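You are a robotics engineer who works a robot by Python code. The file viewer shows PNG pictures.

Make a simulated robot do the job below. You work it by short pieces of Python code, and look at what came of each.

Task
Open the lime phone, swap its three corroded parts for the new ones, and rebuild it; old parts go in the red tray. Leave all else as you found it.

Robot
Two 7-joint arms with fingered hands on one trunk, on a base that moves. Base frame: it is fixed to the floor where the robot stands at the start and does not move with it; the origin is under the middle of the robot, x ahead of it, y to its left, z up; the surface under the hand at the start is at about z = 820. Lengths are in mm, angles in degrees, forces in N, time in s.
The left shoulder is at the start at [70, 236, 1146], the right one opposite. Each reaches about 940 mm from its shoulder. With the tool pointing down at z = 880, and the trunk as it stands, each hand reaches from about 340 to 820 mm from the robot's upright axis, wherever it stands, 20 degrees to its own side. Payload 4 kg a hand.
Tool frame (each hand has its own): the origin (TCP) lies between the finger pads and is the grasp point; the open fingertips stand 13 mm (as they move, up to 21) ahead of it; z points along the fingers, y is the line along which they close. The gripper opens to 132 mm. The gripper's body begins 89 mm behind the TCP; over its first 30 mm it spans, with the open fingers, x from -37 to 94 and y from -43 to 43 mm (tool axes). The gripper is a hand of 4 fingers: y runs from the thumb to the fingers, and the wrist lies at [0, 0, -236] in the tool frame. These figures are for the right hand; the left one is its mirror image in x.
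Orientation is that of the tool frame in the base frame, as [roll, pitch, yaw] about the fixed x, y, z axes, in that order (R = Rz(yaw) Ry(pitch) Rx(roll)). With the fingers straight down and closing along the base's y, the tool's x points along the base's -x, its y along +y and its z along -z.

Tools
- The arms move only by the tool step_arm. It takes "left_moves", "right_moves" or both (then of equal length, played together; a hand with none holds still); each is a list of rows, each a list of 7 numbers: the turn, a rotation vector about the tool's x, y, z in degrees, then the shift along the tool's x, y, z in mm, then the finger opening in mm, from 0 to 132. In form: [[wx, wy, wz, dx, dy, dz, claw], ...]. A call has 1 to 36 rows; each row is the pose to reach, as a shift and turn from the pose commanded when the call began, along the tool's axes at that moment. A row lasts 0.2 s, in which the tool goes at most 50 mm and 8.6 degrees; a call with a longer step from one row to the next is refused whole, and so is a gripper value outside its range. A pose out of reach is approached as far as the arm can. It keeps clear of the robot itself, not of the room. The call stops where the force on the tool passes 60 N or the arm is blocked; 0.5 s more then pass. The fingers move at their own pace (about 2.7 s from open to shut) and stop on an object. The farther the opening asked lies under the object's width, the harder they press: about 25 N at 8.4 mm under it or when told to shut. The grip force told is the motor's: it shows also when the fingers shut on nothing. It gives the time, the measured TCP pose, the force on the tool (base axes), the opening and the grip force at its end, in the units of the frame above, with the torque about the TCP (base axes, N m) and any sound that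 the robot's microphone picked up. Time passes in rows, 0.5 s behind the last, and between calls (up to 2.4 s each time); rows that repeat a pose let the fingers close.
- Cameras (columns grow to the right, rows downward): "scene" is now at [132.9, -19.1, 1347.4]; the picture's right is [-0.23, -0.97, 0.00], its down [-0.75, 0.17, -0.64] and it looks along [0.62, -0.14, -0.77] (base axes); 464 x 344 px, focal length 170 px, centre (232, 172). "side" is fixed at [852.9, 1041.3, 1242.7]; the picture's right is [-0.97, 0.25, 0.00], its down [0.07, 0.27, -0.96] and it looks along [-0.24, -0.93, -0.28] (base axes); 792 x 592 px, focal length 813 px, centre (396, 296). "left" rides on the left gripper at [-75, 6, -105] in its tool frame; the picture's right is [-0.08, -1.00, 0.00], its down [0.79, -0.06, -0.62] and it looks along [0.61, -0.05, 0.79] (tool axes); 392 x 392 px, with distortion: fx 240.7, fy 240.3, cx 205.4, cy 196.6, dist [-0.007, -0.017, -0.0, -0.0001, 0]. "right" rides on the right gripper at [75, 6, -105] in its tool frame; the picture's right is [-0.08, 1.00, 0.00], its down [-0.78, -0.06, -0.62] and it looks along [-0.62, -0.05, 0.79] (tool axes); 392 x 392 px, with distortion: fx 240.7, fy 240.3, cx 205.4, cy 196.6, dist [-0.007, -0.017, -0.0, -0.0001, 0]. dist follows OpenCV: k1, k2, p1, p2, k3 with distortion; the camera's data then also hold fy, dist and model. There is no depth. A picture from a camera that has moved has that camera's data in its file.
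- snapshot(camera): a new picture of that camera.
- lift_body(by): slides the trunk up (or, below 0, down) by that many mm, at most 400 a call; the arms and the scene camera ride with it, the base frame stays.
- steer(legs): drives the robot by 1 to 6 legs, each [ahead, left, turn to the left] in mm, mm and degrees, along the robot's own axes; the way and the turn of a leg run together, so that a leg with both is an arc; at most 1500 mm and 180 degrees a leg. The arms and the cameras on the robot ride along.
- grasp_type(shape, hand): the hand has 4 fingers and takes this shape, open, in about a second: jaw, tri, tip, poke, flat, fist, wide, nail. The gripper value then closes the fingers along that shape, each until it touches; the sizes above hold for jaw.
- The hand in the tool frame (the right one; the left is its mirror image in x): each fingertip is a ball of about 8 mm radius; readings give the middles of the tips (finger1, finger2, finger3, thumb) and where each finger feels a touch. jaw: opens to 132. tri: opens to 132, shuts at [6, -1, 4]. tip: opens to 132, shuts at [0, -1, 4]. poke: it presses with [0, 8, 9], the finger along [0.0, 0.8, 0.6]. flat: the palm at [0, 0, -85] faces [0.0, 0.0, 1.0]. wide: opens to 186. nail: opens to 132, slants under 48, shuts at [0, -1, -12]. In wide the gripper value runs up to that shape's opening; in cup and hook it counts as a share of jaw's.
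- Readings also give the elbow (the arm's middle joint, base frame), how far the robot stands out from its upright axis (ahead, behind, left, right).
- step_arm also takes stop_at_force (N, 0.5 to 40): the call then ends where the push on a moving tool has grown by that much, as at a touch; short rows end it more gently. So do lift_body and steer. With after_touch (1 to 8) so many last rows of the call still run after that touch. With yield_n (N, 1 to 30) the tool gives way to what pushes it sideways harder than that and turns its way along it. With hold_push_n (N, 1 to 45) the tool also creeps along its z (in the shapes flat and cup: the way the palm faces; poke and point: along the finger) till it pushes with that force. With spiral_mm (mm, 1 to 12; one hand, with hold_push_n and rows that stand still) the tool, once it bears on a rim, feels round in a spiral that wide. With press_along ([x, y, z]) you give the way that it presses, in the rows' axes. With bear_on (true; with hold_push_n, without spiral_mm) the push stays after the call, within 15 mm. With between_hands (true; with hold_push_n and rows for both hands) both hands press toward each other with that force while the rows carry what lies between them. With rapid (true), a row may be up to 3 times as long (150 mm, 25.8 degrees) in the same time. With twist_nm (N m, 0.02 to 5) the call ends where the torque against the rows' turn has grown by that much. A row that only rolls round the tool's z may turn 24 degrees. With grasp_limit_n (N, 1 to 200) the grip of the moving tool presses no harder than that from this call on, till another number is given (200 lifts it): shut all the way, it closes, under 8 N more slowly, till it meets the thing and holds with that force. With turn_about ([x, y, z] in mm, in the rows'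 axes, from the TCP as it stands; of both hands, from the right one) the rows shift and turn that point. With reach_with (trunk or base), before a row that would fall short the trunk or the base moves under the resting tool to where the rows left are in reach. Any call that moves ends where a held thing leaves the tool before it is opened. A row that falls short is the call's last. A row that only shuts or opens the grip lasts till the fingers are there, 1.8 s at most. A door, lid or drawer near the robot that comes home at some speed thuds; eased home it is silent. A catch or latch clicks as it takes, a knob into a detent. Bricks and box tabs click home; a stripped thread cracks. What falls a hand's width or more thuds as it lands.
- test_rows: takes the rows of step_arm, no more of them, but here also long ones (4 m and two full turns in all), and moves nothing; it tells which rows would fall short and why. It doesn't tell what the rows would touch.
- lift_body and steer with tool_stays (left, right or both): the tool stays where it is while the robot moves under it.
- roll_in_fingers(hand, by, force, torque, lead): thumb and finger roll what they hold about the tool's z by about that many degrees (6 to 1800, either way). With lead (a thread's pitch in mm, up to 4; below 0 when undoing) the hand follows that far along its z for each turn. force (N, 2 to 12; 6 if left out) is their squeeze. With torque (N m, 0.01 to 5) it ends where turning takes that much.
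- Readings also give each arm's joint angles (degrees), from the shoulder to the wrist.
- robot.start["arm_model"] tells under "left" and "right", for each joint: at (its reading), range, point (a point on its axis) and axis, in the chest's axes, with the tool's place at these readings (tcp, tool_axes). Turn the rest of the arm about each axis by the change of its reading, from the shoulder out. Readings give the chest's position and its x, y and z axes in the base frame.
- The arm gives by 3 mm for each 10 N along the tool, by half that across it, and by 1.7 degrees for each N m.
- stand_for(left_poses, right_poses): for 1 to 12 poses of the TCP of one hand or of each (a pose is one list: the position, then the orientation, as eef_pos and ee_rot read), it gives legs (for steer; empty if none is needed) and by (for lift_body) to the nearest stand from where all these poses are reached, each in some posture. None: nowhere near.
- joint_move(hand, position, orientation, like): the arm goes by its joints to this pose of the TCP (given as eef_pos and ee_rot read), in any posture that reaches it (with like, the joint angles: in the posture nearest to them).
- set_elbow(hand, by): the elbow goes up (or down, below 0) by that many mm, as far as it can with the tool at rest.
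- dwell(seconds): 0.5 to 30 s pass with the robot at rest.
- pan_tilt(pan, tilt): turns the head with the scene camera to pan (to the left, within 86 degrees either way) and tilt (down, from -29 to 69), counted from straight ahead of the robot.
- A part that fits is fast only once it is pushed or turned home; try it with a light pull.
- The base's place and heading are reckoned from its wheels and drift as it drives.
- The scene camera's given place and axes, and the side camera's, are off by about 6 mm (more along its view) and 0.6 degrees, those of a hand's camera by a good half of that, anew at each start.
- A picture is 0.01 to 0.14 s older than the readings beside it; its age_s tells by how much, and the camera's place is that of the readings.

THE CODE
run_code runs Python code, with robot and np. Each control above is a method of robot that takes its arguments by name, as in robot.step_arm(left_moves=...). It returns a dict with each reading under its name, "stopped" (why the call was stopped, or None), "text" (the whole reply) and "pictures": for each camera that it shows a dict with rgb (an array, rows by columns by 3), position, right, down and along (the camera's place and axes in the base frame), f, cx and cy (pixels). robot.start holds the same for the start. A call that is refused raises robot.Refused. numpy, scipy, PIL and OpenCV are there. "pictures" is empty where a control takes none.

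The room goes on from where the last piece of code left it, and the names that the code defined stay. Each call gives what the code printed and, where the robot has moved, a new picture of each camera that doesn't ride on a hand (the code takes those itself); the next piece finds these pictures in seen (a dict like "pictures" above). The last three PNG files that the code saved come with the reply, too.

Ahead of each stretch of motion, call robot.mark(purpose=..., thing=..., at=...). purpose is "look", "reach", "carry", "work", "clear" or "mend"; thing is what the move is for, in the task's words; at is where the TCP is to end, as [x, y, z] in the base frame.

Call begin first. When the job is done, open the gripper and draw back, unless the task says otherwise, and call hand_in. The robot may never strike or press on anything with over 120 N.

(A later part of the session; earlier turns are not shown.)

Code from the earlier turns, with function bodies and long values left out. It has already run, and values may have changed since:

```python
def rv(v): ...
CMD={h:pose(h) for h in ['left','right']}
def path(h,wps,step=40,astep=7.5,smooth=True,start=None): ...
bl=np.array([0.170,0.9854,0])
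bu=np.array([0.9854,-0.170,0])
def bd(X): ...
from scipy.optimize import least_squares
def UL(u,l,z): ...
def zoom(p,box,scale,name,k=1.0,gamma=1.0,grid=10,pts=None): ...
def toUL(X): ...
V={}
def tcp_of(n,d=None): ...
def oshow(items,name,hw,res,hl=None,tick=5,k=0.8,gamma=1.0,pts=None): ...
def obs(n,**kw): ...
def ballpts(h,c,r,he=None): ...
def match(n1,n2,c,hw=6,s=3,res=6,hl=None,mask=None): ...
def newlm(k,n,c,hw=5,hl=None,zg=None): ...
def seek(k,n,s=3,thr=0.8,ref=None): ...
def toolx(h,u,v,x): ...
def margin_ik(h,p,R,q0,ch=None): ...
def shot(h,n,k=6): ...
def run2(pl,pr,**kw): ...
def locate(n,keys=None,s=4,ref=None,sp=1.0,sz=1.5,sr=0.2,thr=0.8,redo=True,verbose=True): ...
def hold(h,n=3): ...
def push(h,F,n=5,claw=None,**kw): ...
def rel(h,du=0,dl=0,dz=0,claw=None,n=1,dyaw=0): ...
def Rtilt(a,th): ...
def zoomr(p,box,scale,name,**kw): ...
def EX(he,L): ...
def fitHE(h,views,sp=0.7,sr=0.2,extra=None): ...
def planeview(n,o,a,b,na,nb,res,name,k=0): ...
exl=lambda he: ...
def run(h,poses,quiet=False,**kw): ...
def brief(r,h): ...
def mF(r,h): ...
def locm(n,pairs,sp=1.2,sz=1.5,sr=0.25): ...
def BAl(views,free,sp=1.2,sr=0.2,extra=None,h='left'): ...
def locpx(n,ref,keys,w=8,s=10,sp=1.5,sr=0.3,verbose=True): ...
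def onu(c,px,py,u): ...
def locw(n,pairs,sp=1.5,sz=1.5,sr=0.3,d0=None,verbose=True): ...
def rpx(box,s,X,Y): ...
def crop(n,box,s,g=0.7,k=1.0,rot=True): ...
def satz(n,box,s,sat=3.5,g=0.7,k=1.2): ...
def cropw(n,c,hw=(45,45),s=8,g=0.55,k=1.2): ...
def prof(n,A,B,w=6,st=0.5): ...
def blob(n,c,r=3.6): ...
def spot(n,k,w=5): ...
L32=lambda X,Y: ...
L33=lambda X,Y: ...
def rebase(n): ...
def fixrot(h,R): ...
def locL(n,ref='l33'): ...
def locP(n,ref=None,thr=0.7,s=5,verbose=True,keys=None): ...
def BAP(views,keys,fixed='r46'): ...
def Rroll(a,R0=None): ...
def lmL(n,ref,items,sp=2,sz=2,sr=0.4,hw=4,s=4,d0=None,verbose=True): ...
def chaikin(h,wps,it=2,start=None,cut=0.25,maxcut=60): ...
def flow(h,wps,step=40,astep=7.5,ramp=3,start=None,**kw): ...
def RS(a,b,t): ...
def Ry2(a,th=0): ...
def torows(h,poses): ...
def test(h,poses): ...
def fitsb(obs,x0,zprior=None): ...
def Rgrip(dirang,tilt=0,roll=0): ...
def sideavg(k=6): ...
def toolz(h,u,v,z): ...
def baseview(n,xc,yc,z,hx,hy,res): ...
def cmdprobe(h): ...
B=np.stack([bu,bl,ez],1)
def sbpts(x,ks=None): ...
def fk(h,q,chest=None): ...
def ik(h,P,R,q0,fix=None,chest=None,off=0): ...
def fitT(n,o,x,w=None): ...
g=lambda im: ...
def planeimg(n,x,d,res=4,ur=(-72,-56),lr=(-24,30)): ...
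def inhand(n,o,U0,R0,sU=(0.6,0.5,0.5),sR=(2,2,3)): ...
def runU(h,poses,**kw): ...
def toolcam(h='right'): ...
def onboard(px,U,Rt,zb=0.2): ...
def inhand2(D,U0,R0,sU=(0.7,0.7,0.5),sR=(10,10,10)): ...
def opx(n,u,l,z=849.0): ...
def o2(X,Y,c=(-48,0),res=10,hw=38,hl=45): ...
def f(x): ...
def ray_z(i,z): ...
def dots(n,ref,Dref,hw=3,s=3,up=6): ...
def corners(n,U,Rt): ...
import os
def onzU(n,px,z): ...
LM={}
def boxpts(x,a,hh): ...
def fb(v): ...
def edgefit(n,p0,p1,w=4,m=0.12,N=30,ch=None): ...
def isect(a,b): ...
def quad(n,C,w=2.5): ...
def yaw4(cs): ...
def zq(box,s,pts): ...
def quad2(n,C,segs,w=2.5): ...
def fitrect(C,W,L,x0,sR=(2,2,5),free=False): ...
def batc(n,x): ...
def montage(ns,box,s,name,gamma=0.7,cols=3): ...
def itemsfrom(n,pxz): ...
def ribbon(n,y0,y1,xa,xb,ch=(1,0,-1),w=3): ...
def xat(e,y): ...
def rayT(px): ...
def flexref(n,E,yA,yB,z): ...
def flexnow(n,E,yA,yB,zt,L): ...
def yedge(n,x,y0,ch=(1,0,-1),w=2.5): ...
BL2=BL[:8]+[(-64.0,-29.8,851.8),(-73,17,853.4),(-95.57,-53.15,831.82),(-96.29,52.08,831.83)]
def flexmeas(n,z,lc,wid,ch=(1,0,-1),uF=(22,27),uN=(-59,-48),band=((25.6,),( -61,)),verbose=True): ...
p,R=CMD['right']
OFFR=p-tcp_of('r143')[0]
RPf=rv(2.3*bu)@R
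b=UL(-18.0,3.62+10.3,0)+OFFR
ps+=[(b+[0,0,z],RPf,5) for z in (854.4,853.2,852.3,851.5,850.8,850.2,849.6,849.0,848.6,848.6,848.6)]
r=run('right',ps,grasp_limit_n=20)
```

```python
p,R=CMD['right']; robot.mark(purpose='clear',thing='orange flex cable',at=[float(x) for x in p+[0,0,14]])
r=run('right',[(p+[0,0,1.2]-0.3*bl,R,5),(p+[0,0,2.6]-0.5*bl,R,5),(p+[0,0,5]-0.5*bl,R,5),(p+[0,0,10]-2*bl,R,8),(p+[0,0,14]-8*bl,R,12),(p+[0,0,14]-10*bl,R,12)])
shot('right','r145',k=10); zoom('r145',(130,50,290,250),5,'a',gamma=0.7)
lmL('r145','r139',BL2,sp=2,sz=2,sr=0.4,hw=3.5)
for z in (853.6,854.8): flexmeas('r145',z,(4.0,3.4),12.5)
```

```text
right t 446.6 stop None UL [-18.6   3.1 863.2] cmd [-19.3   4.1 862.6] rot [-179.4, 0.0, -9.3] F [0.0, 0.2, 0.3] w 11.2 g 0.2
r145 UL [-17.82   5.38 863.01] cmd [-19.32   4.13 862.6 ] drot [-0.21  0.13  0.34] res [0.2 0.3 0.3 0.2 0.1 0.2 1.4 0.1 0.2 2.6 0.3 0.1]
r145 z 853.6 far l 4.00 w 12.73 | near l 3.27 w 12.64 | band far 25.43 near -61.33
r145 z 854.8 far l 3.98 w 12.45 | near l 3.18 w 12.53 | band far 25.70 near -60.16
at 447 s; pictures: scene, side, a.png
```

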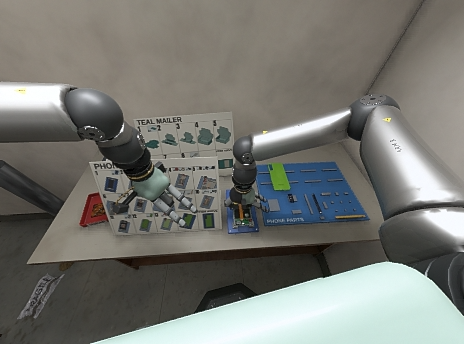

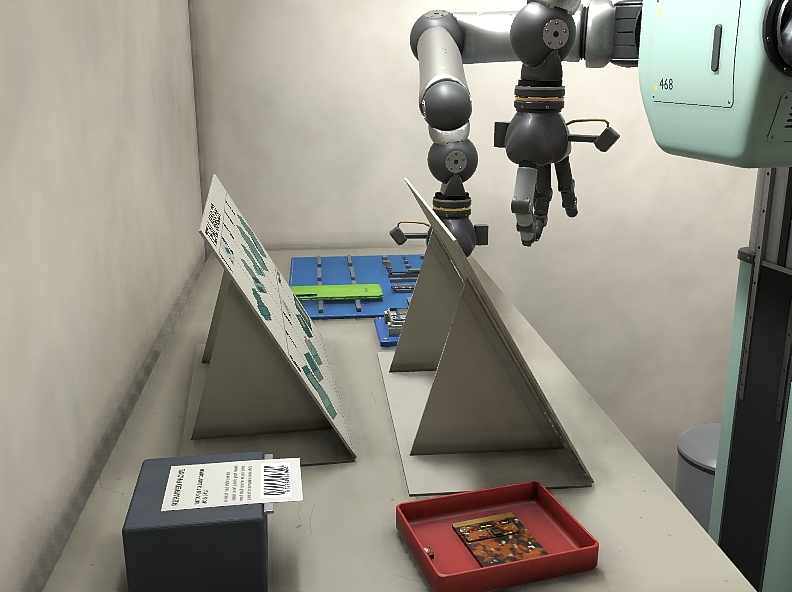

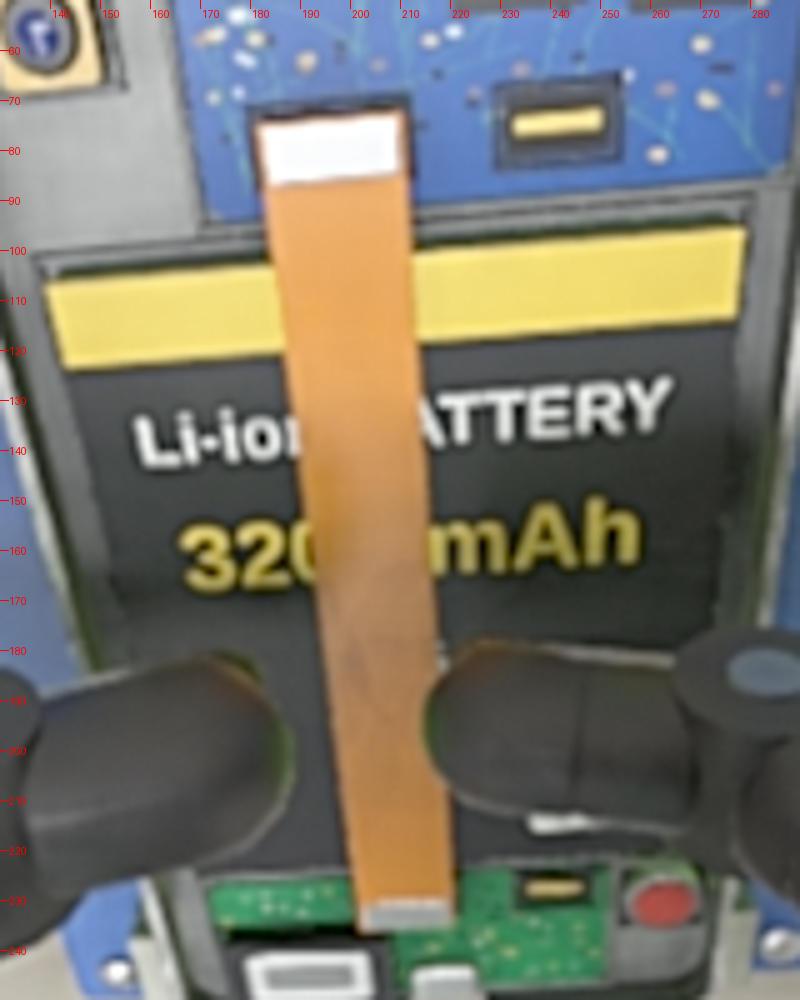

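```python
def cmpv(ref,ns,items,hw=3.5):
    for c in items:
        print(c,' | '.join('%s %+.2f %+.2f (%.2f)'%((n,)+tuple(match(ref,n,np.array(c,float),hw,2)[0][:2]-np.array(c[:2]))+(match(ref,n,np.array(c,float),hw,2)[1],)) for n in ns))
cmpv('r129',['r130','r137','r139','r143','r145'],[(15,28,852.9),(15,-28,852.9),(4,20,852.9),(4,-20,852.9),(-10,18,852.9),(-10,-19,852.9),(-62.4,-15.4,850.9),(-73,17,853.4),(-76.5,-0.8,852.4),(-64,-29.8,851.8),(28,-14.7,850.9)])
```

```text
(15, 28, 852.9) r130 -0.05 +0.05 (0.99) | r137 +0.06 -0.21 (0.99) | r139 -0.02 -0.17 (0.99) | r143 -0.06 -0.03 (0.99) | r145 -0.10 -0.11 (0.99)
(15, -28, 852.9) r130 +0.02 +0.02 (1.00) | r137 -0.18 -0.02 (0.99) | r139 -0.05 -0.01 (0.99) | r143 -0.16 -0.11 (1.00) | r145 -0.19 -0.06 (0.99)
(4, 20, 852.9) r130 -0.06 +0.02 (0.99) | r137 +0.02 -0.16 (0.98) | r139 +0.05 -0.20 (0.97) | r143 -0.10 -0.03 (0.99) | r145 -0.05 -0.04 (0.99)
(4, -20, 852.9) r130 +0.01 +0.01 (1.00) | r137 -0.14 -0.03 (0.99) | r139 -0.13 -0.04 (0.99) | r143 -0.17 -0.01 (0.99) | r145 -0.22 +0.01 (0.99)
(-10, 18, 852.9) r130 -0.08 +0.02 (0.99) | r137 +0.06 -0.14 (0.90) | r139 +0.08 -0.14 (0.91) | r143 -0.08 -0.05 (0.88) | r145 -0.03 -0.04 (0.93)
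(-10, -19, 852.9) r130 -0.03 +0.01 (1.00) | r137 -0.08 +0.01 (0.96) | r139 -0.09 -0.04 (0.98) | r143 -0.22 +0.04 (0.98) | r145 -0.30 +0.01 (0.98)
(-62.4, -15.4, 850.9) r130 -0.35 -0.13 (1.00) | r137 -0.51 +0.45 (0.97) | r139 -0.57 +0.65 (0.94) | r143 -0.48 +0.47 (0.97) | r145 -0.72 +0.41 (0.98)
(-73, 17, 853.4) r130 -0.54 -2.00 (1.00) | r137 -0.23 +1.80 (0.98) | r139 -0.06 -1.79 (0.99) | r143 -0.30 -0.36 (1.00) | r145 -0.10 -1.87 (0.96)
(-76.5, -0.8, 852.4) r130 -0.45 -0.19 (0.98) | r137 -0.26 -0.53 (0.98) | r139 -0.17 -0.25 (0.98) | r143 -0.29 -0.06 (0.97) | r145 -0.40 -0.51 (0.97)
(-64, -29.8, 851.8) r130 -0.37 -0.01 (0.98) | r137 -0.45 -0.01 (0.94) | r139 -0.76 +0.09 (0.95) | r143 -0.62 +0.19 (0.93) | r145 -0.89 +0.14 (0.94)
(28, -14.7, 850.9) r130 +0.00 +0.02 (1.00) | r137 +0.02 +0.11 (0.99) | r139 +0.04 +0.03 (0.99) | r143 +0.00 +0.02 (0.99) | r145 -0.01 +0.07 (0.99)
at 447 s; pictures: none, as the robot has not moved
```

```python
p,R=CMD['right']; RFb=rv([0,0,-0.3])@V['r75']['cmd'][1]; PF2=UL(44.4,-332.3,834.1)
robot.mark(purpose='reach',thing='black flex cable',at=[float(x) for x in UL(46.6,-331.7,833.3)])
ps=flow('right',[(p+[0,0,22]-15*bl,R,11),(PF2+[0,0,45]+40*bl,RFb,8),(PF2+[0,0,22],RFb,8),(PF2+[0,0,5],RFb,8)],step=36,ramp=3)
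r=run('right',ps,grasp_limit_n=20)
shot('right','r146',k=8); montage(['r75','r146'],(0,0,392,392),2,'a',cols=2)
print(r['right_fingertips'])
```

```text
right t 450.3 stop None UL [  45.2 -331.6  839.5] cmd [  44.4 -332.3  839.1] rot [178.4, 0.0, -10.2] F [0.3, -1.1, -0.6] w 9.6 g 0.1
[[22.9, 102.0, -12.6], [0.3, 13.2, -11.4], [-22.8, 102.3, -12.5], [0.1, -15.6, -11.9]]
at 450 s; pictures: scene, side, zz.png, a.png
```

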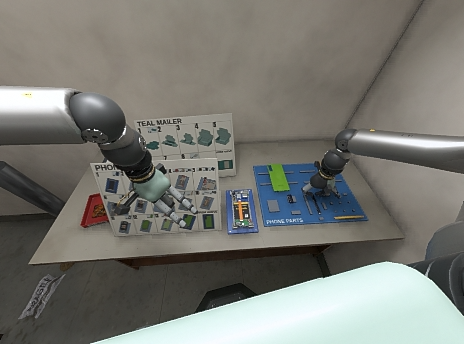

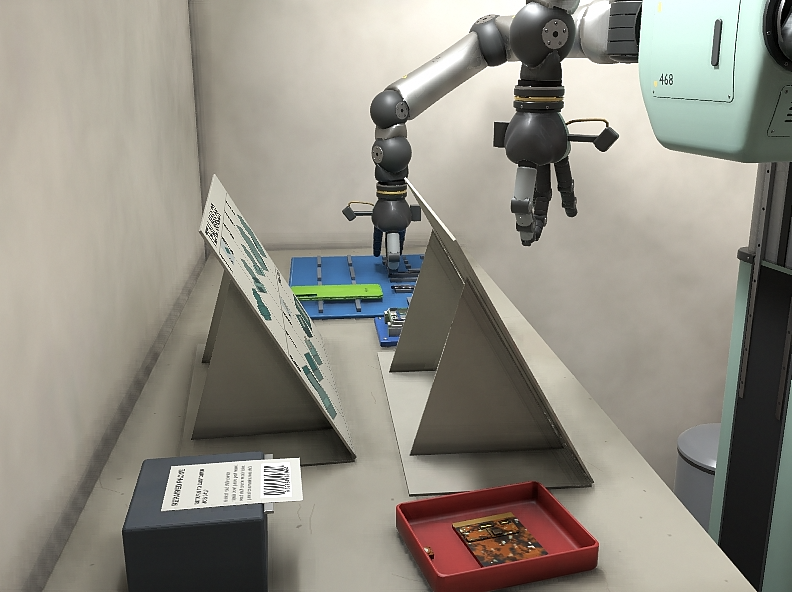

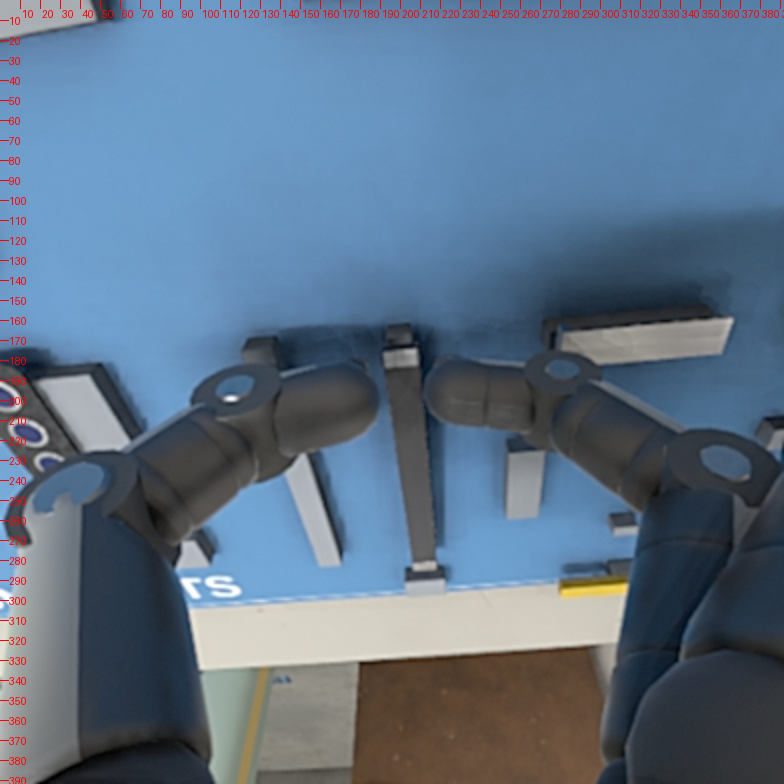

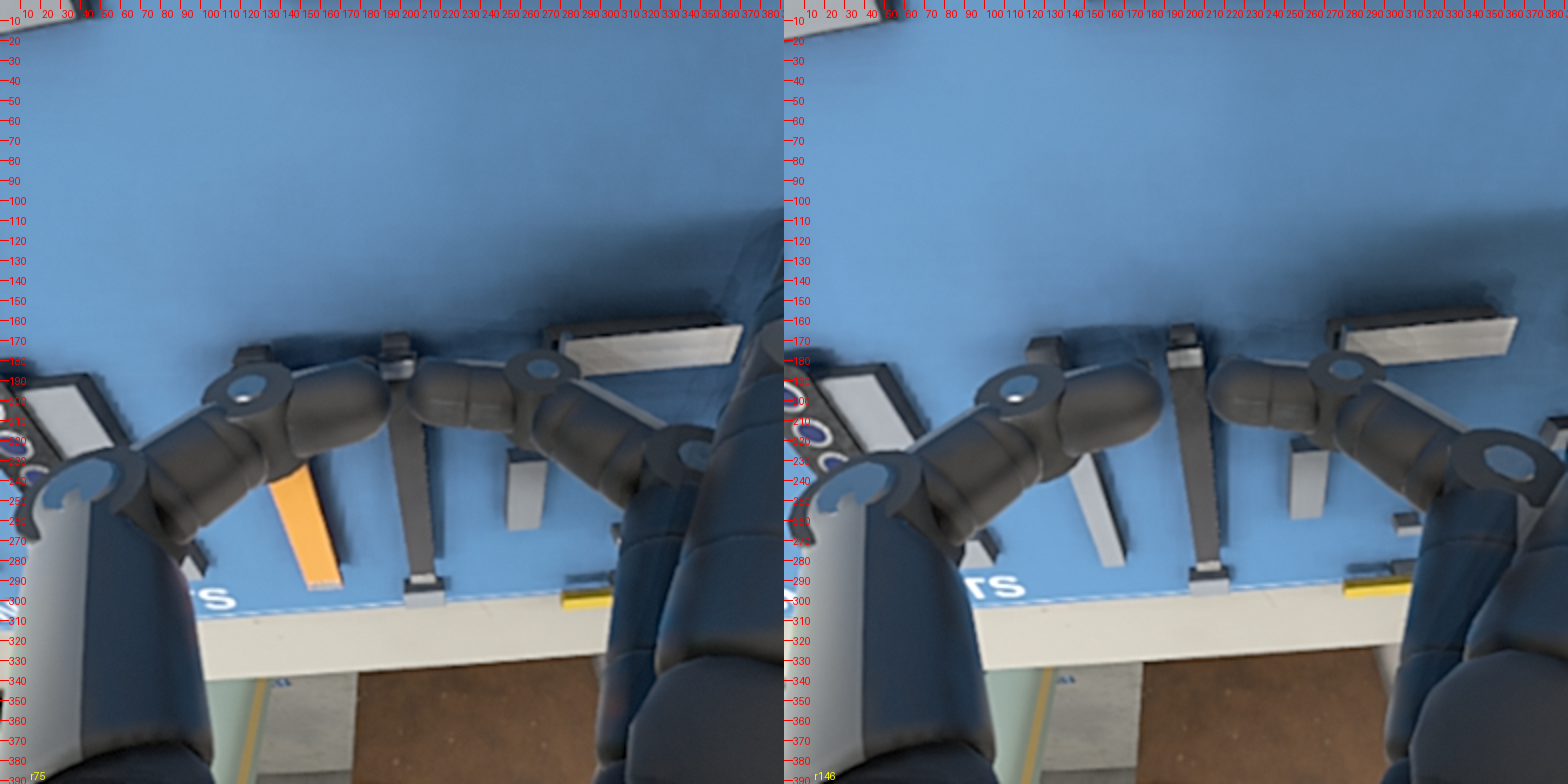

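```python
MB=itemsfrom('r75',[((10,222),838.5),((40,195),835),((110,300),827),((254,263),835),((270,262),835),((255,228),835),((283,300),833),((204,300),835),((221,299),835),((369,164),838),((366,180),838),((284,170),838),((275,164),827),((198,168),827),((126,175),827),((38,8),835)])
V['r75']['d']=np.zeros(6)
lmL('r76','r75',MB,sp=2,sz=2,sr=0.3,hw=3.5,s=4,d0=np.zeros(6))
lmL('r146','r75',MB,sp=3,sz=2,sr=0.4,hw=3.5,s=5,d0=np.zeros(6))
for c in itemsfrom('r75',[((198.5,184),838),((211.5,289),837)]): print(np.round(c,1),match('r75','r146',np.array(c),3,2,hl=5), match('r76','r146',np.array(c),3,2,hl=5))
montage(['r75','r146'],(160,150,250,310),6,'a',cols=2)
```

```text
r76 UL [  45.86 -332.6   849.83] cmd [  46.6  -331.67  850.3 ] drot [-0.09  0.07  0.05] res [0.  0.1 0.2 0.5 0.2 0.8 0.2 1.3 0.1 0.5 0.1 1.2 0.2 0.3]
r146 UL [  47.15 -330.92  838.32] cmd [  44.4  -332.27  839.1 ] drot [0.21 0.06 0.38] res [0.1 0.1 0.1 0.3 0.  0.2 0.2 0.  0.2 0.1 0.3 0.3 0.1 0.1]
[  49.6 -330.5  838. ] (array([  49.99, -330.35,  838.  ]), 0.9006098508834839) (array([  49.66, -330.71,  838.  ]), 0.9252031445503235)
[ -43.2 -330.2  837. ] (array([ -42.83, -330.26,  837.  ]), 0.9437965154647827) (array([ -43.25, -330.16,  837.  ]), 0.9668247103691101)
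at 450 s; pictures: zz.png, a.png
```

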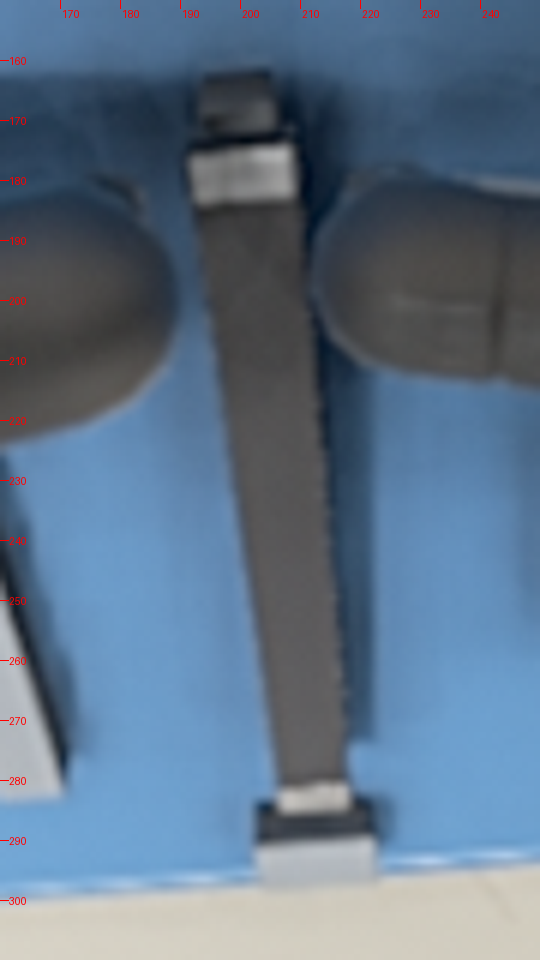

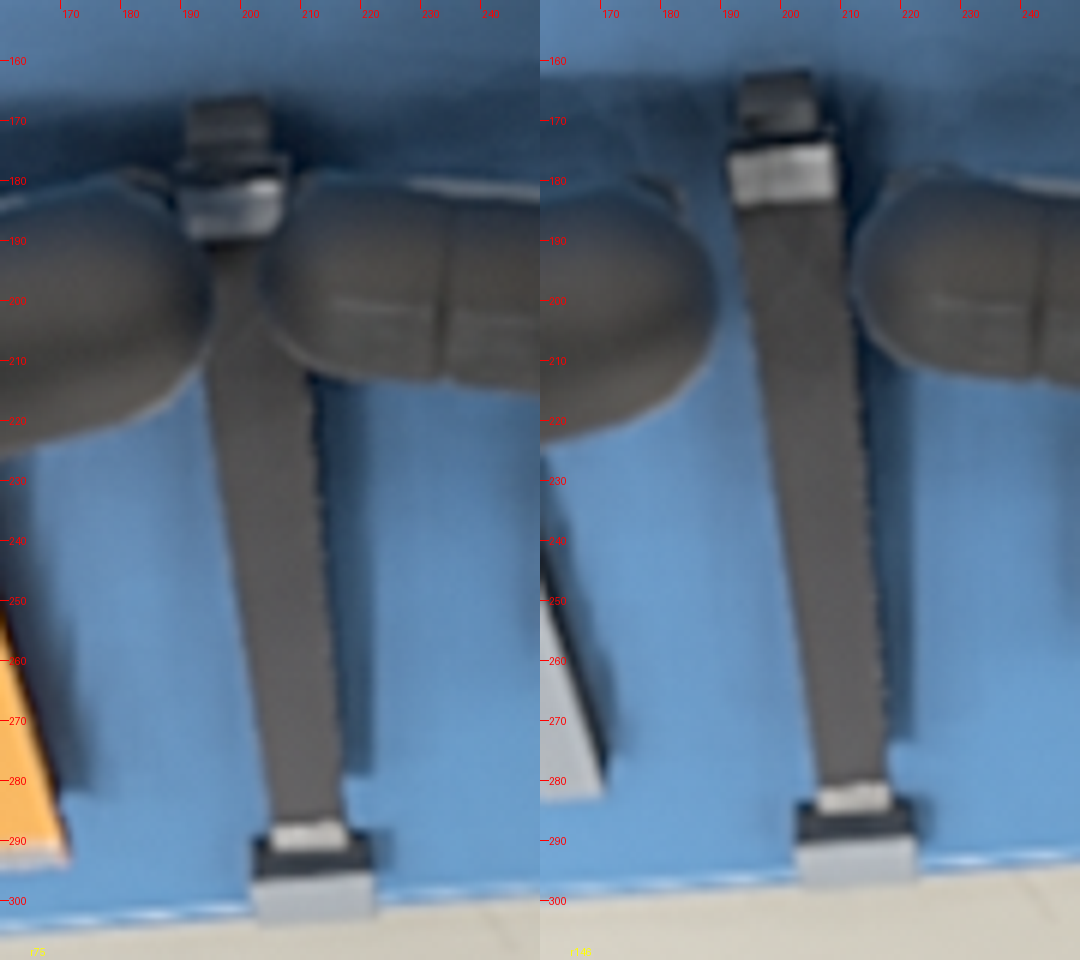

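```python
p,R=CMD['right']; Rn=rv([0,0,-0.3])@R; b=p-0.4*bu-0.5*bl
r=run('right',[(b-[0,0,1.5],Rn,8),(b-[0,0,3.8],Rn,8),(b-[0,0,5.35],Rn,8),(b-[0,0,5.35],Rn,8),(b-[0,0,5.35],Rn,0),(b-[0,0,5.35],Rn,0),(b-[0,0,5.35],Rn,0)],grasp_limit_n=4)
shot('right','r147',k=8); montage(['r75','r147'],(160,150,250,310),6,'a',cols=2)
lmL('r147','r75',MB,sp=3,sz=2,sr=0.4,hw=3.5,s=4,d0=V['r146']['d']); print(r['right_fingertips'])
```

```text
right t 452.6 stop None UL [  44.3 -332.5  834.1] cmd [  44.  -332.8  833.8] rot [178.4, 0.1, -10.2] F [0.3, -0.1, -0.5] w 2.4 g 3.7
    left_mean force: [-0.18, 0.04, -0.13] | right_mean force: [0.24, 0.08, 0.18] | right_touch: [-, [2.2, 3.8, -3.6], -, [2.6, -4.8, -3.2]]
r147 UL [  46.94 -331.33  832.9 ] cmd [  44.   -332.77  833.75] drot [0.22 0.04 0.72] res [0.2 0.1 0.  0.  0.  0.2 0.2 0.2 0.  0.1 0.  0.1 0.1 0.2 0.3]
[[22.9, 91.0, -2.3], [-0.3, 8.8, -10.2], [-22.7, 92.1, -3.8], [1.4, -11.8, -12.7]]
at 453 s; pictures: scene, side, zz.png, a.png
```

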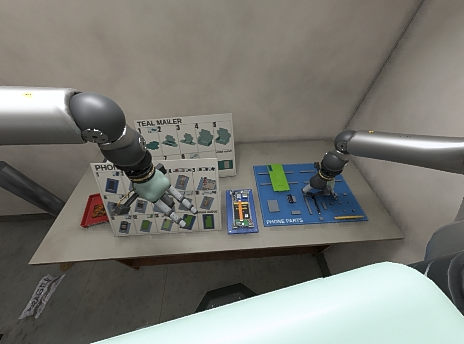

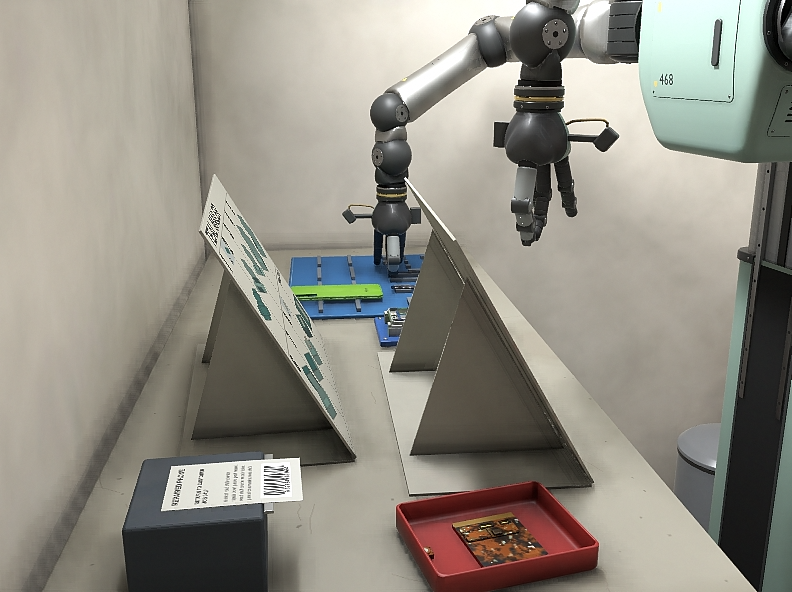

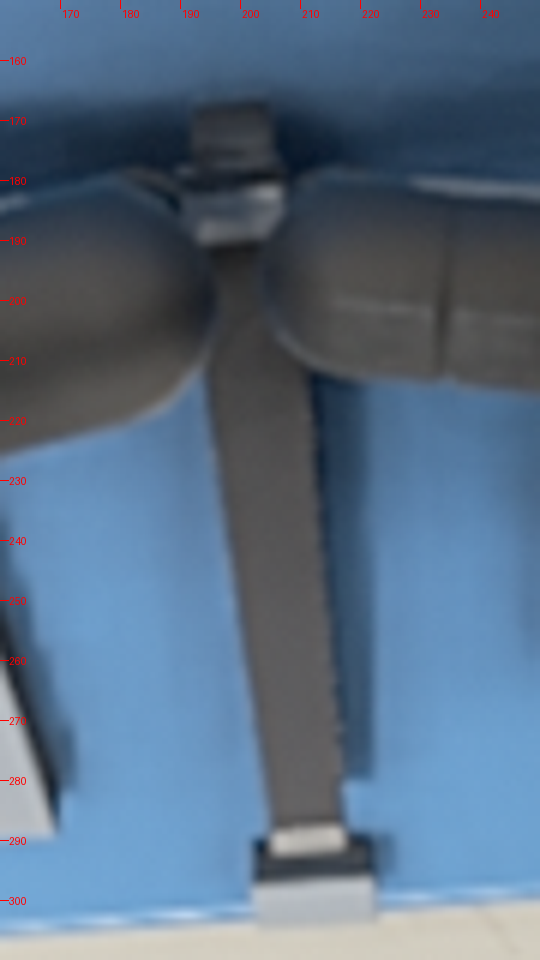

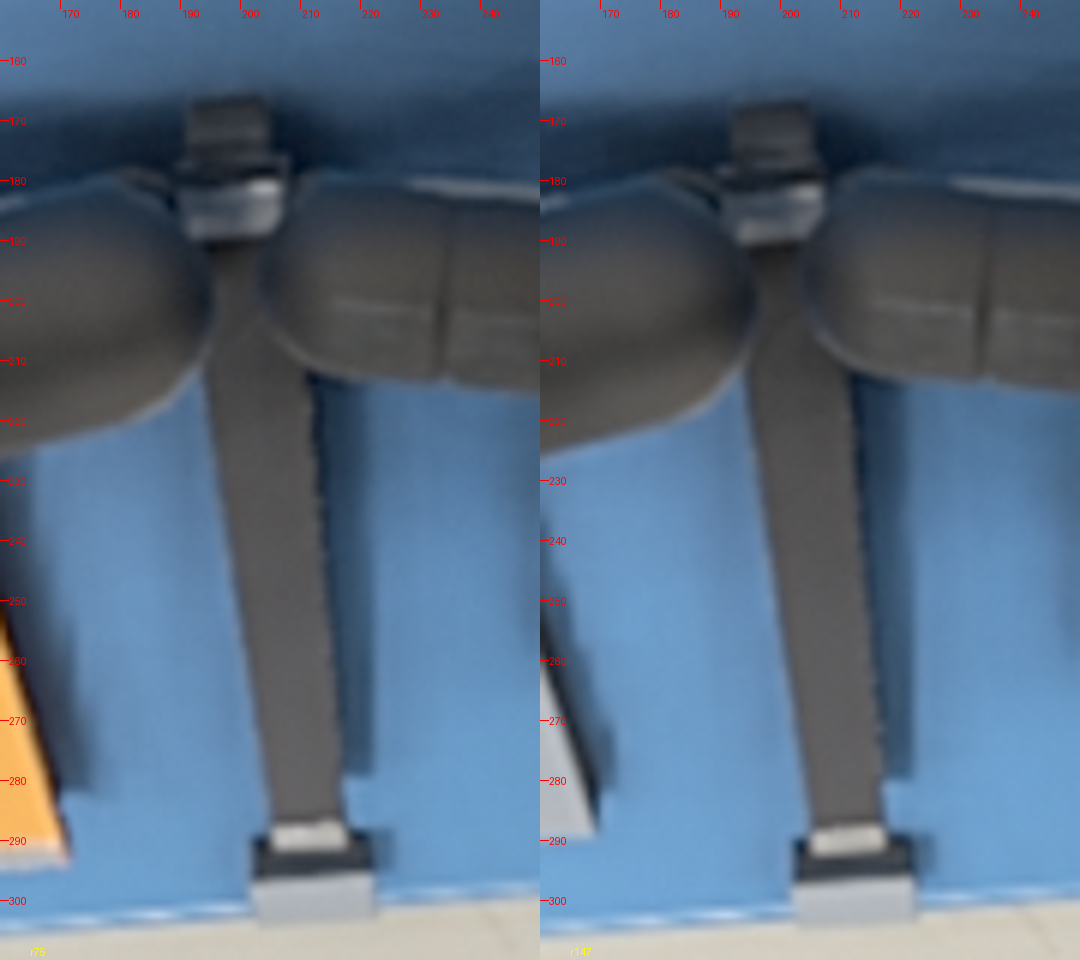

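```python
p,R=CMD['right']; PFB=UL(25.5,-15.8,850.6)
robot.mark(purpose='carry',thing='black flex cable',at=[float(x) for x in PFB])
Rn=rv([0,0,0.8])@R; tg=UL(24.5,-15.6,857.5)
ps=[(p+[0,0,1.5],R,0),(p+[0,0,5],R,0)]
ps+=flow('right',[(p+[0,0,48],R,0),(tg+[0,0,21],Rn,0),(tg,Rn,0)],step=30,ramp=3,start=(ps[-1][0],R))
r=run('right',ps)
shot('right','r148',k=10); montage(['r72','r148'],(150,150,250,300),6,'a',cols=2)
print(r['right_fingertips'])
FL2=[LM[k] for k in ('sh1','sh2','mb1','gold','chip','mb4','mb3','ear','fc')]+[(44,-5,849.9),(-64.0,-29.8,851.8),(-73,17,853.4),(-76.5,-0.8,852.4),(89.26,53.75,831.83),(90.1,-51.39,831.83)]
lmL('r148','r135',FL2,sp=2,sz=2,sr=0.4,hw=3.5,d0=np.zeros(6)); print(B.T@V['r148']['d'][3:])
oshow([('r55',(-60,-6,853.4)),('r145',(-60,-6,853.4)),('r148',(-60,-6,853.4))],'b',14,11,hl=18,gamma=0.7)
```

```text
right t 457.2 stop None UL [ 23.6 -15.3 857.7] cmd [ 24.5 -15.6 857.5] rot [178.3, -0.5, -9.5] F [-0.3, 0.1, 0.8] w 2.5 g 4.2
    right_touch: [-, [3.2, 1.9, -4.2], -, [1.7, -6.8, -2.6]]
[[22.8, 93.7, -4.3], [-0.7, 7.9, -11.1], [-23.3, 93.4, -3.9], [-0.1, -12.8, -10.7]]
r148 UL [ 25.23 -15.2  855.89] cmd [ 24.5 -15.6 857.5] drot [-0.02 -0.13  0.17] res [0.1 0.3 0.5 0.3 0.6 0.1 0.2 0.4 0.4 0.9 0.3 2.7 0.2 0.2 0.8]
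[ 0.   -0.13  0.17]
at 457 s; pictures: scene, side, zz.png, a.png, b.png
```

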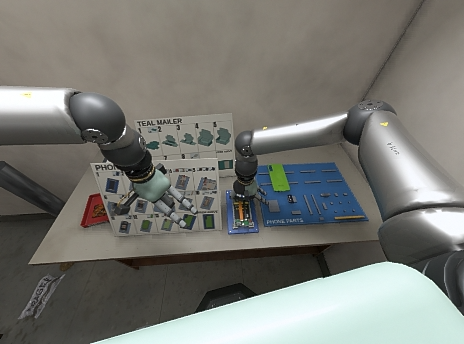

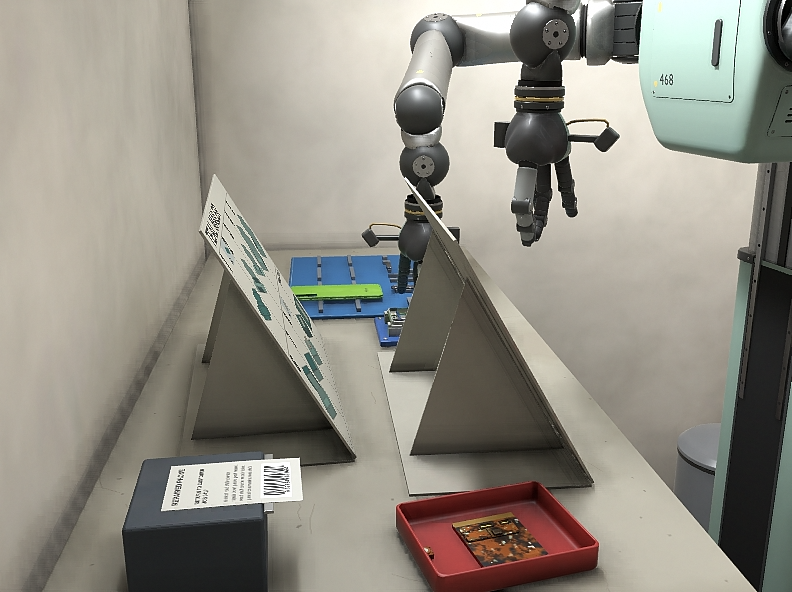

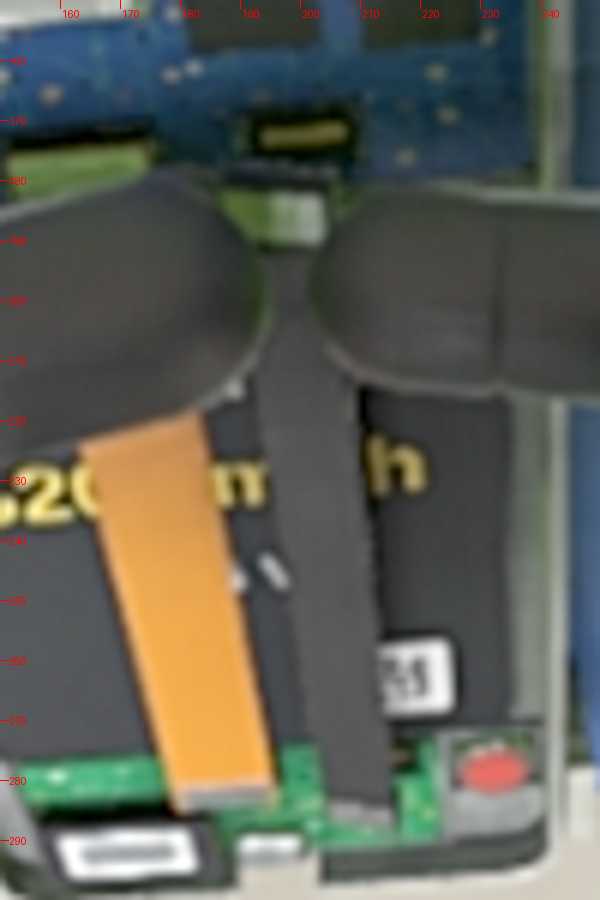

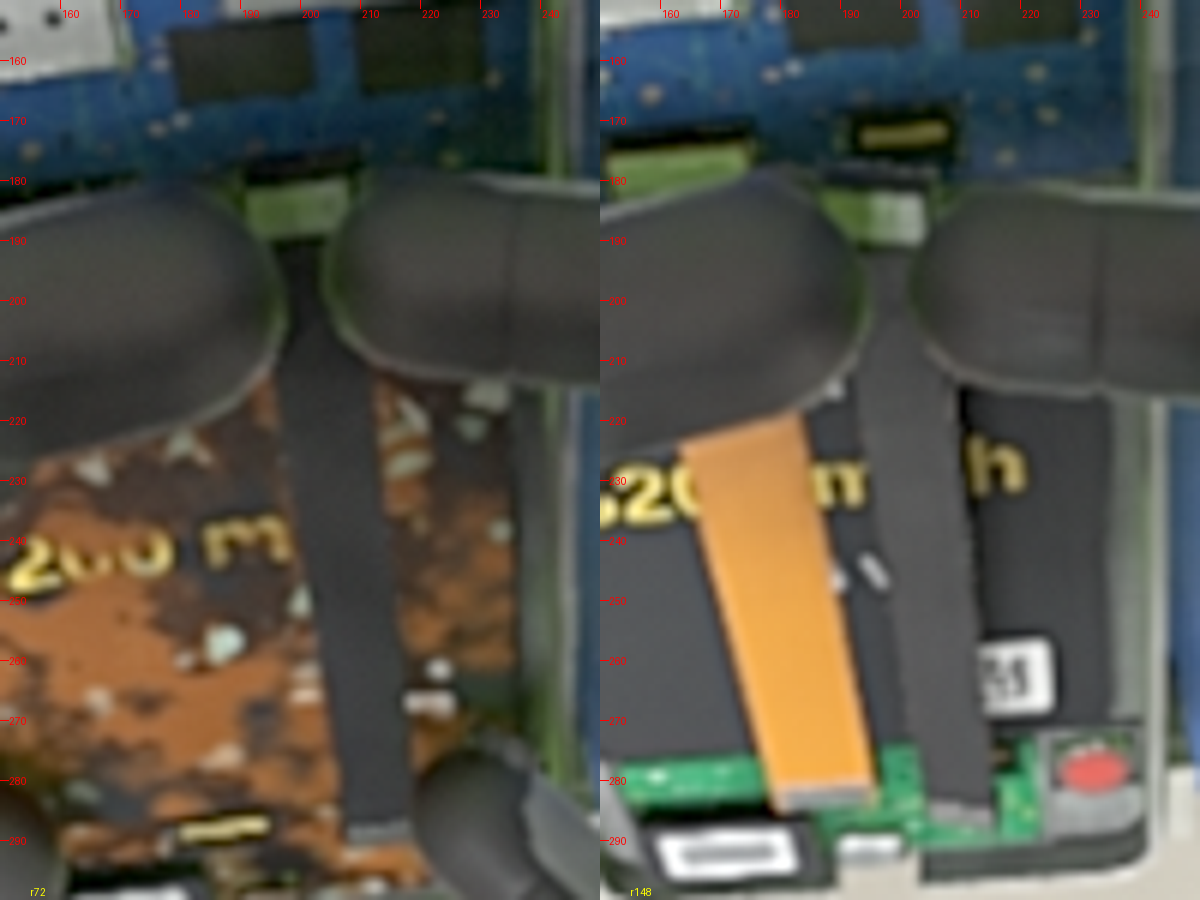

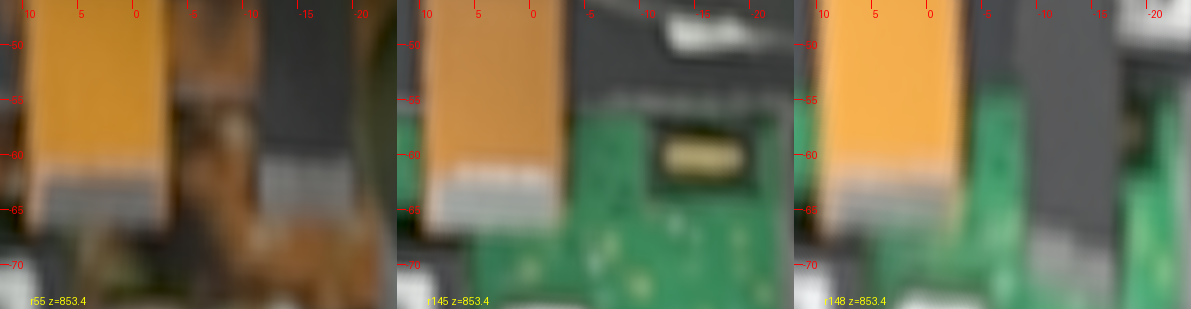

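```python
montage(['r72','r148'],(180,168,220,200),14,'a',gamma=0.55,cols=2)
montage(['r72','r148'],(190,262,230,296),14,'b',gamma=0.7,cols=2)
oshow([('r55',(28,-6,853.4)),('r145',(28,-6,853.4)),('r72',(28,-6,853.4))],'c',10,11,hl=18,gamma=0.7)
```

```text
at 457 s; pictures: zz.png, b.png, c.png
```

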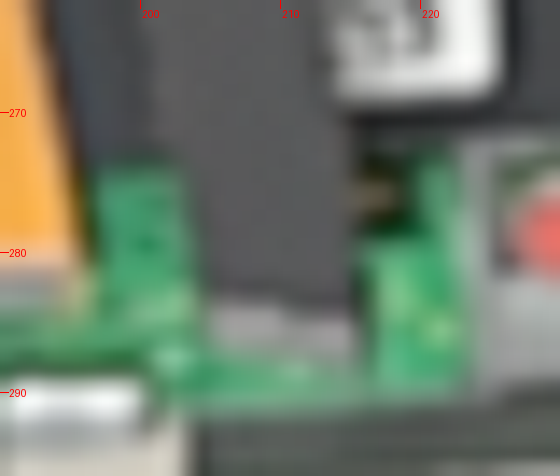

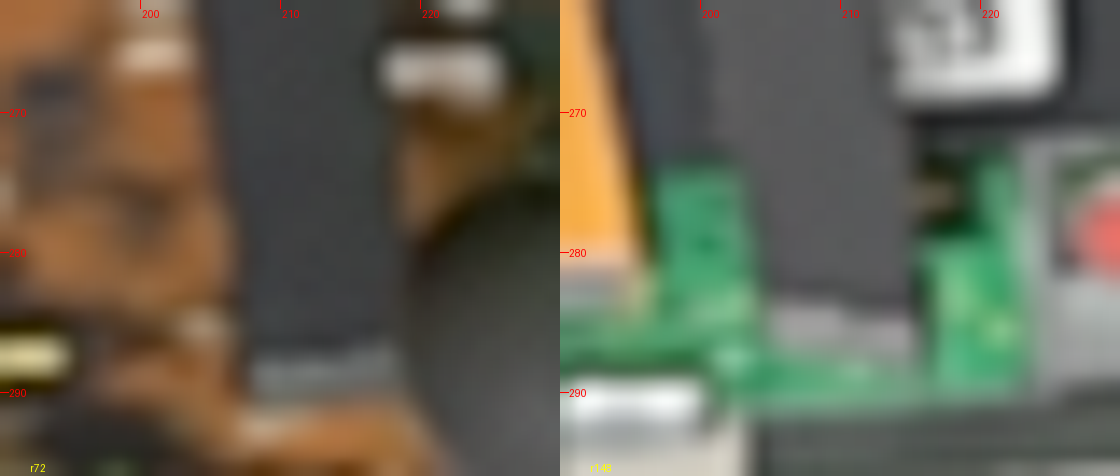

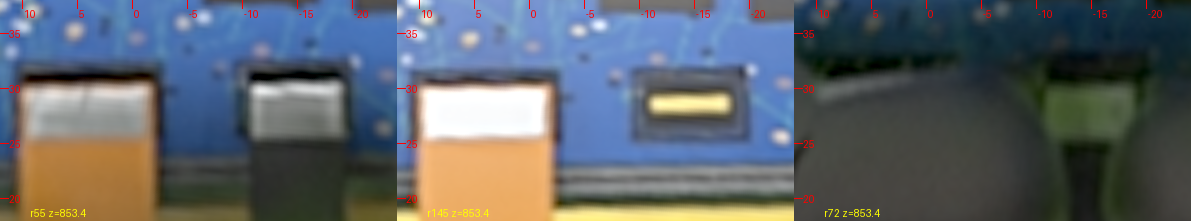

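```python
montage(['r72','r148'],(180,168,220,240),12,'a',gamma=0.5,cols=2)
im=V['r148']['rgb']
for y in (183,186,188,216,222,232,245,260,276,280,285): print(y,im[y,184:220].mean(1).round(0).astype(int).tolist())
```

```text
183 [32, 30, 31, 37, 43, 45, 44, 43, 42, 43, 50, 64, 78, 85, 85, 87, 92, 94, 85, 62, 38, 32, 31, 27, 28, 30, 29, 29, 29, 29, 30, 31, 31, 32, 32, 33]
186 [27, 25, 23, 25, 32, 40, 45, 46, 45, 45, 50, 62, 74, 81, 85, 95, 105, 108, 102, 81, 51, 37, 35, 32, 29, 29, 29, 30, 31, 33, 33, 34, 34, 35, 35, 35]
188 [27, 25, 24, 22, 21, 25, 33, 42, 45, 47, 52, 62, 72, 78, 83, 91, 99, 103, 101, 81, 51, 32, 28, 28, 29, 30, 32, 33, 35, 36, 36, 36, 37, 36, 37, 37]
216 [65, 68, 65, 61, 63, 63, 49, 36, 37, 45, 48, 48, 48, 48, 48, 48, 48, 48, 47, 46, 47, 47, 46, 45, 43, 25, 9, 12, 16, 20, 23, 26, 30, 32, 32, 32]
222 [53, 39, 38, 38, 38, 37, 37, 36, 38, 46, 53, 56, 55, 54, 53, 53, 52, 52, 52, 51, 52, 52, 51, 49, 43, 35, 18, 15, 25, 27, 24, 24, 26, 29, 30, 31]
232 [105, 103, 118, 121, 92, 50, 63, 107, 117, 87, 50, 45, 53, 55, 56, 57, 57, 58, 57, 57, 56, 55, 54, 54, 53, 47, 35, 19, 23, 32, 29, 24, 25, 30, 37, 37]
245 [133, 130, 128, 126, 124, 114, 84, 51, 41, 52, 85, 113, 111, 81, 58, 55, 56, 55, 55, 55, 56, 55, 55, 54, 54, 54, 51, 43, 30, 22, 23, 26, 29, 32, 34, 37]
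260 [141, 140, 139, 139, 137, 136, 126, 93, 56, 44, 44, 44, 43, 43, 42, 45, 53, 58, 58, 58, 59, 59, 60, 59, 59, 59, 58, 57, 61, 75, 82, 93, 129, 156, 142, 118]
276 [147, 147, 146, 146, 146, 145, 145, 145, 146, 141, 112, 65, 52, 67, 74, 74, 71, 68, 68, 59, 55, 57, 57, 58, 58, 57, 57, 57, 57, 56, 54, 50, 42, 36, 30, 38]
280 [161, 159, 157, 155, 153, 154, 155, 155, 156, 152, 138, 102, 70, 68, 79, 80, 79, 80, 78, 68, 58, 56, 58, 58, 58, 58, 58, 58, 58, 57, 55, 56, 66, 80, 86, 85]
285 [53, 62, 68, 75, 79, 79, 79, 82, 87, 93, 94, 93, 89, 85, 88, 92, 97, 98, 97, 92, 93, 107, 118, 120, 120, 117, 108, 104, 105, 107, 101, 76, 70, 89, 95, 94]
at 457 s; pictures: zz.png, a.png
```

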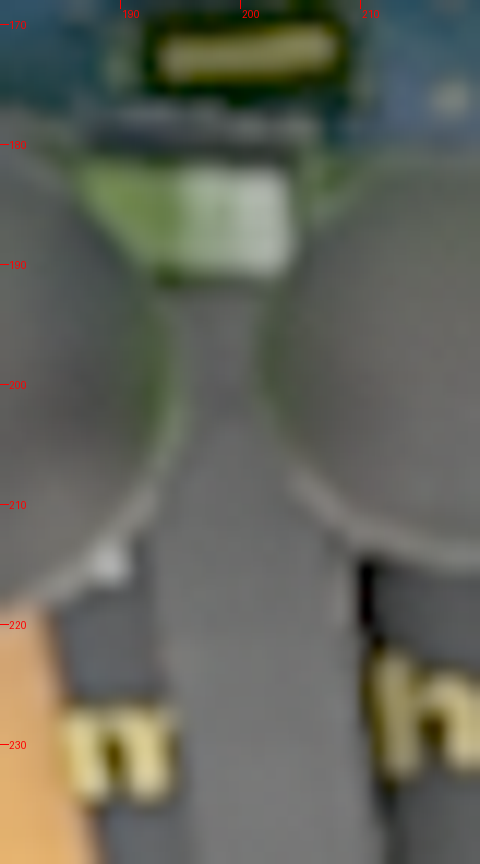

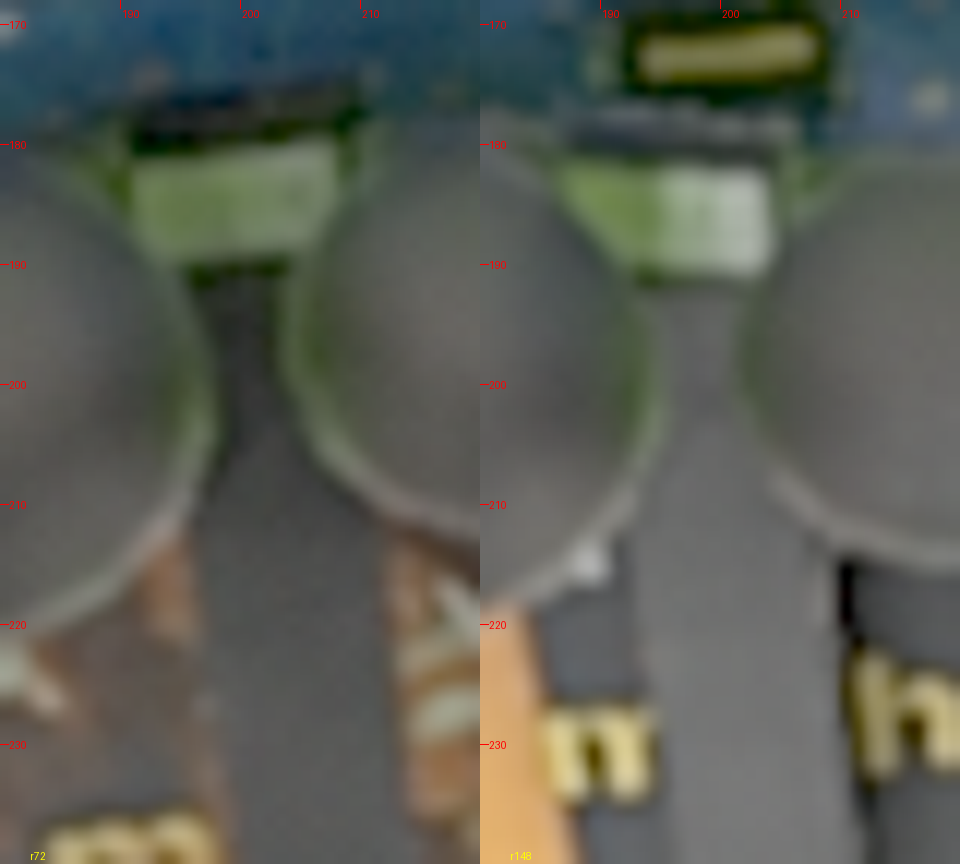

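```python
def ends(n,A,Bp,zt,L,roll=0,hp=2.3):
    c,d=rayT(np.array(A)); At=c+d*(zt-c[2])/d[2]; c,d=rayT(np.array(Bp))
    t=least_squares(lambda t:np.linalg.norm(c+d*t[0]-At)-L,[190.]).x[0]; Bt=c+d*t
    p,R=tcp_of(n); a,b=toUL(p+R@At),toUL(p+R@Bt); dl=-hp*np.sin(np.radians(roll))
    print(n,'tool',At.round(2),Bt.round(2),'UL',a.round(2),b.round(2),'bottom l',round(a[1]+dl,2),round(b[1]+dl,2)); return a,b
print(onzU('r72',np.array([200.1,189.5]),853.4),onzU('r72',np.array([212.6,286.9]),853.4))
ends('r72',(200.1,189.5),(212.6,286.9),-4.6,85.5)
ends('r148',(197.4,190.9),(209.9,283.9),-4.9,85.5,roll=15)
print('nominal far (25.3,-14.65) near (-60.2,-15.55)')
```

```text
[ 25.18 -14.76] [-60.29 -15.18]
r72 tool [-0.38 -0.7  -4.6 ] [-85.88  -0.23  -4.49] UL [ 25.14 -14.75 853.35] [-60.35 -15.18 853.36] bottom l -14.75 -15.18
r148 tool [-0.9  -2.06 -4.9 ] [-86.35  -2.15  -1.76] UL [ 24.3  -13.02 860.73] [-61.13 -13.39 857.39] bottom l -13.62 -13.99
nominal far (25.3,-14.65) near (-60.2,-15.55)
at 457 s; pictures: none, as the robot has not moved
```

```python
p,R=CMD['right']; Rn=rv([0,0,0.33])@rv(1.5*bl)@rv(2.5*bu)@R; b=p+0.9*bu-0.9*bl
r=run('right',[(p+(b-p)*.6-[0,0,0.5],RS(R,Rn,.6),0),(b-[0,0,1.8],Rn,0),(b-[0,0,3.2],Rn,0),(b-[0,0,4.0],Rn,0),(b-[0,0,4.0],Rn,0)])
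shot('right','r149',k=10); lmL('r149','r148',FL2,sp=2,sz=2,sr=0.4,hw=3.5)
montage(['r148','r149'],(180,168,220,225),12,'a',gamma=0.5,cols=2)
montage(['r148','r149'],(190,262,230,296),14,'b',gamma=0.7,cols=2); os.remove('/tmp/zz.png')
print(r['right_fingertips'])
```

```text
right t 458.4 stop None UL [ 25.9 -16.3 853. ] cmd [ 25.4 -16.5 853.5] rot [-179.1, 1.2, -9.3] F [0.0, 0.8, -0.1] w 1.8 g 3.9
    right_touch: [-, [3.3, 2.0, -4.7], -, [3.2, -6.3, -3.0]]
r149 UL [ 26.71 -15.86 851.85] cmd [ 25.4 -16.5 853.5] drot [ 0.   -0.05  0.3 ] res [0.2 0.2 0.2 0.1 0.1 0.3 0.1 0.5 0.1 0.1 0.3 2.1 0.1 0.1 0.4]
[[22.8, 93.7, -4.3], [-0.7, 7.9, -11.1], [-23.3, 93.4, -3.9], [-0.1, -12.8, -10.7]]
at 458 s; pictures: scene, side, a.png, b.png
```

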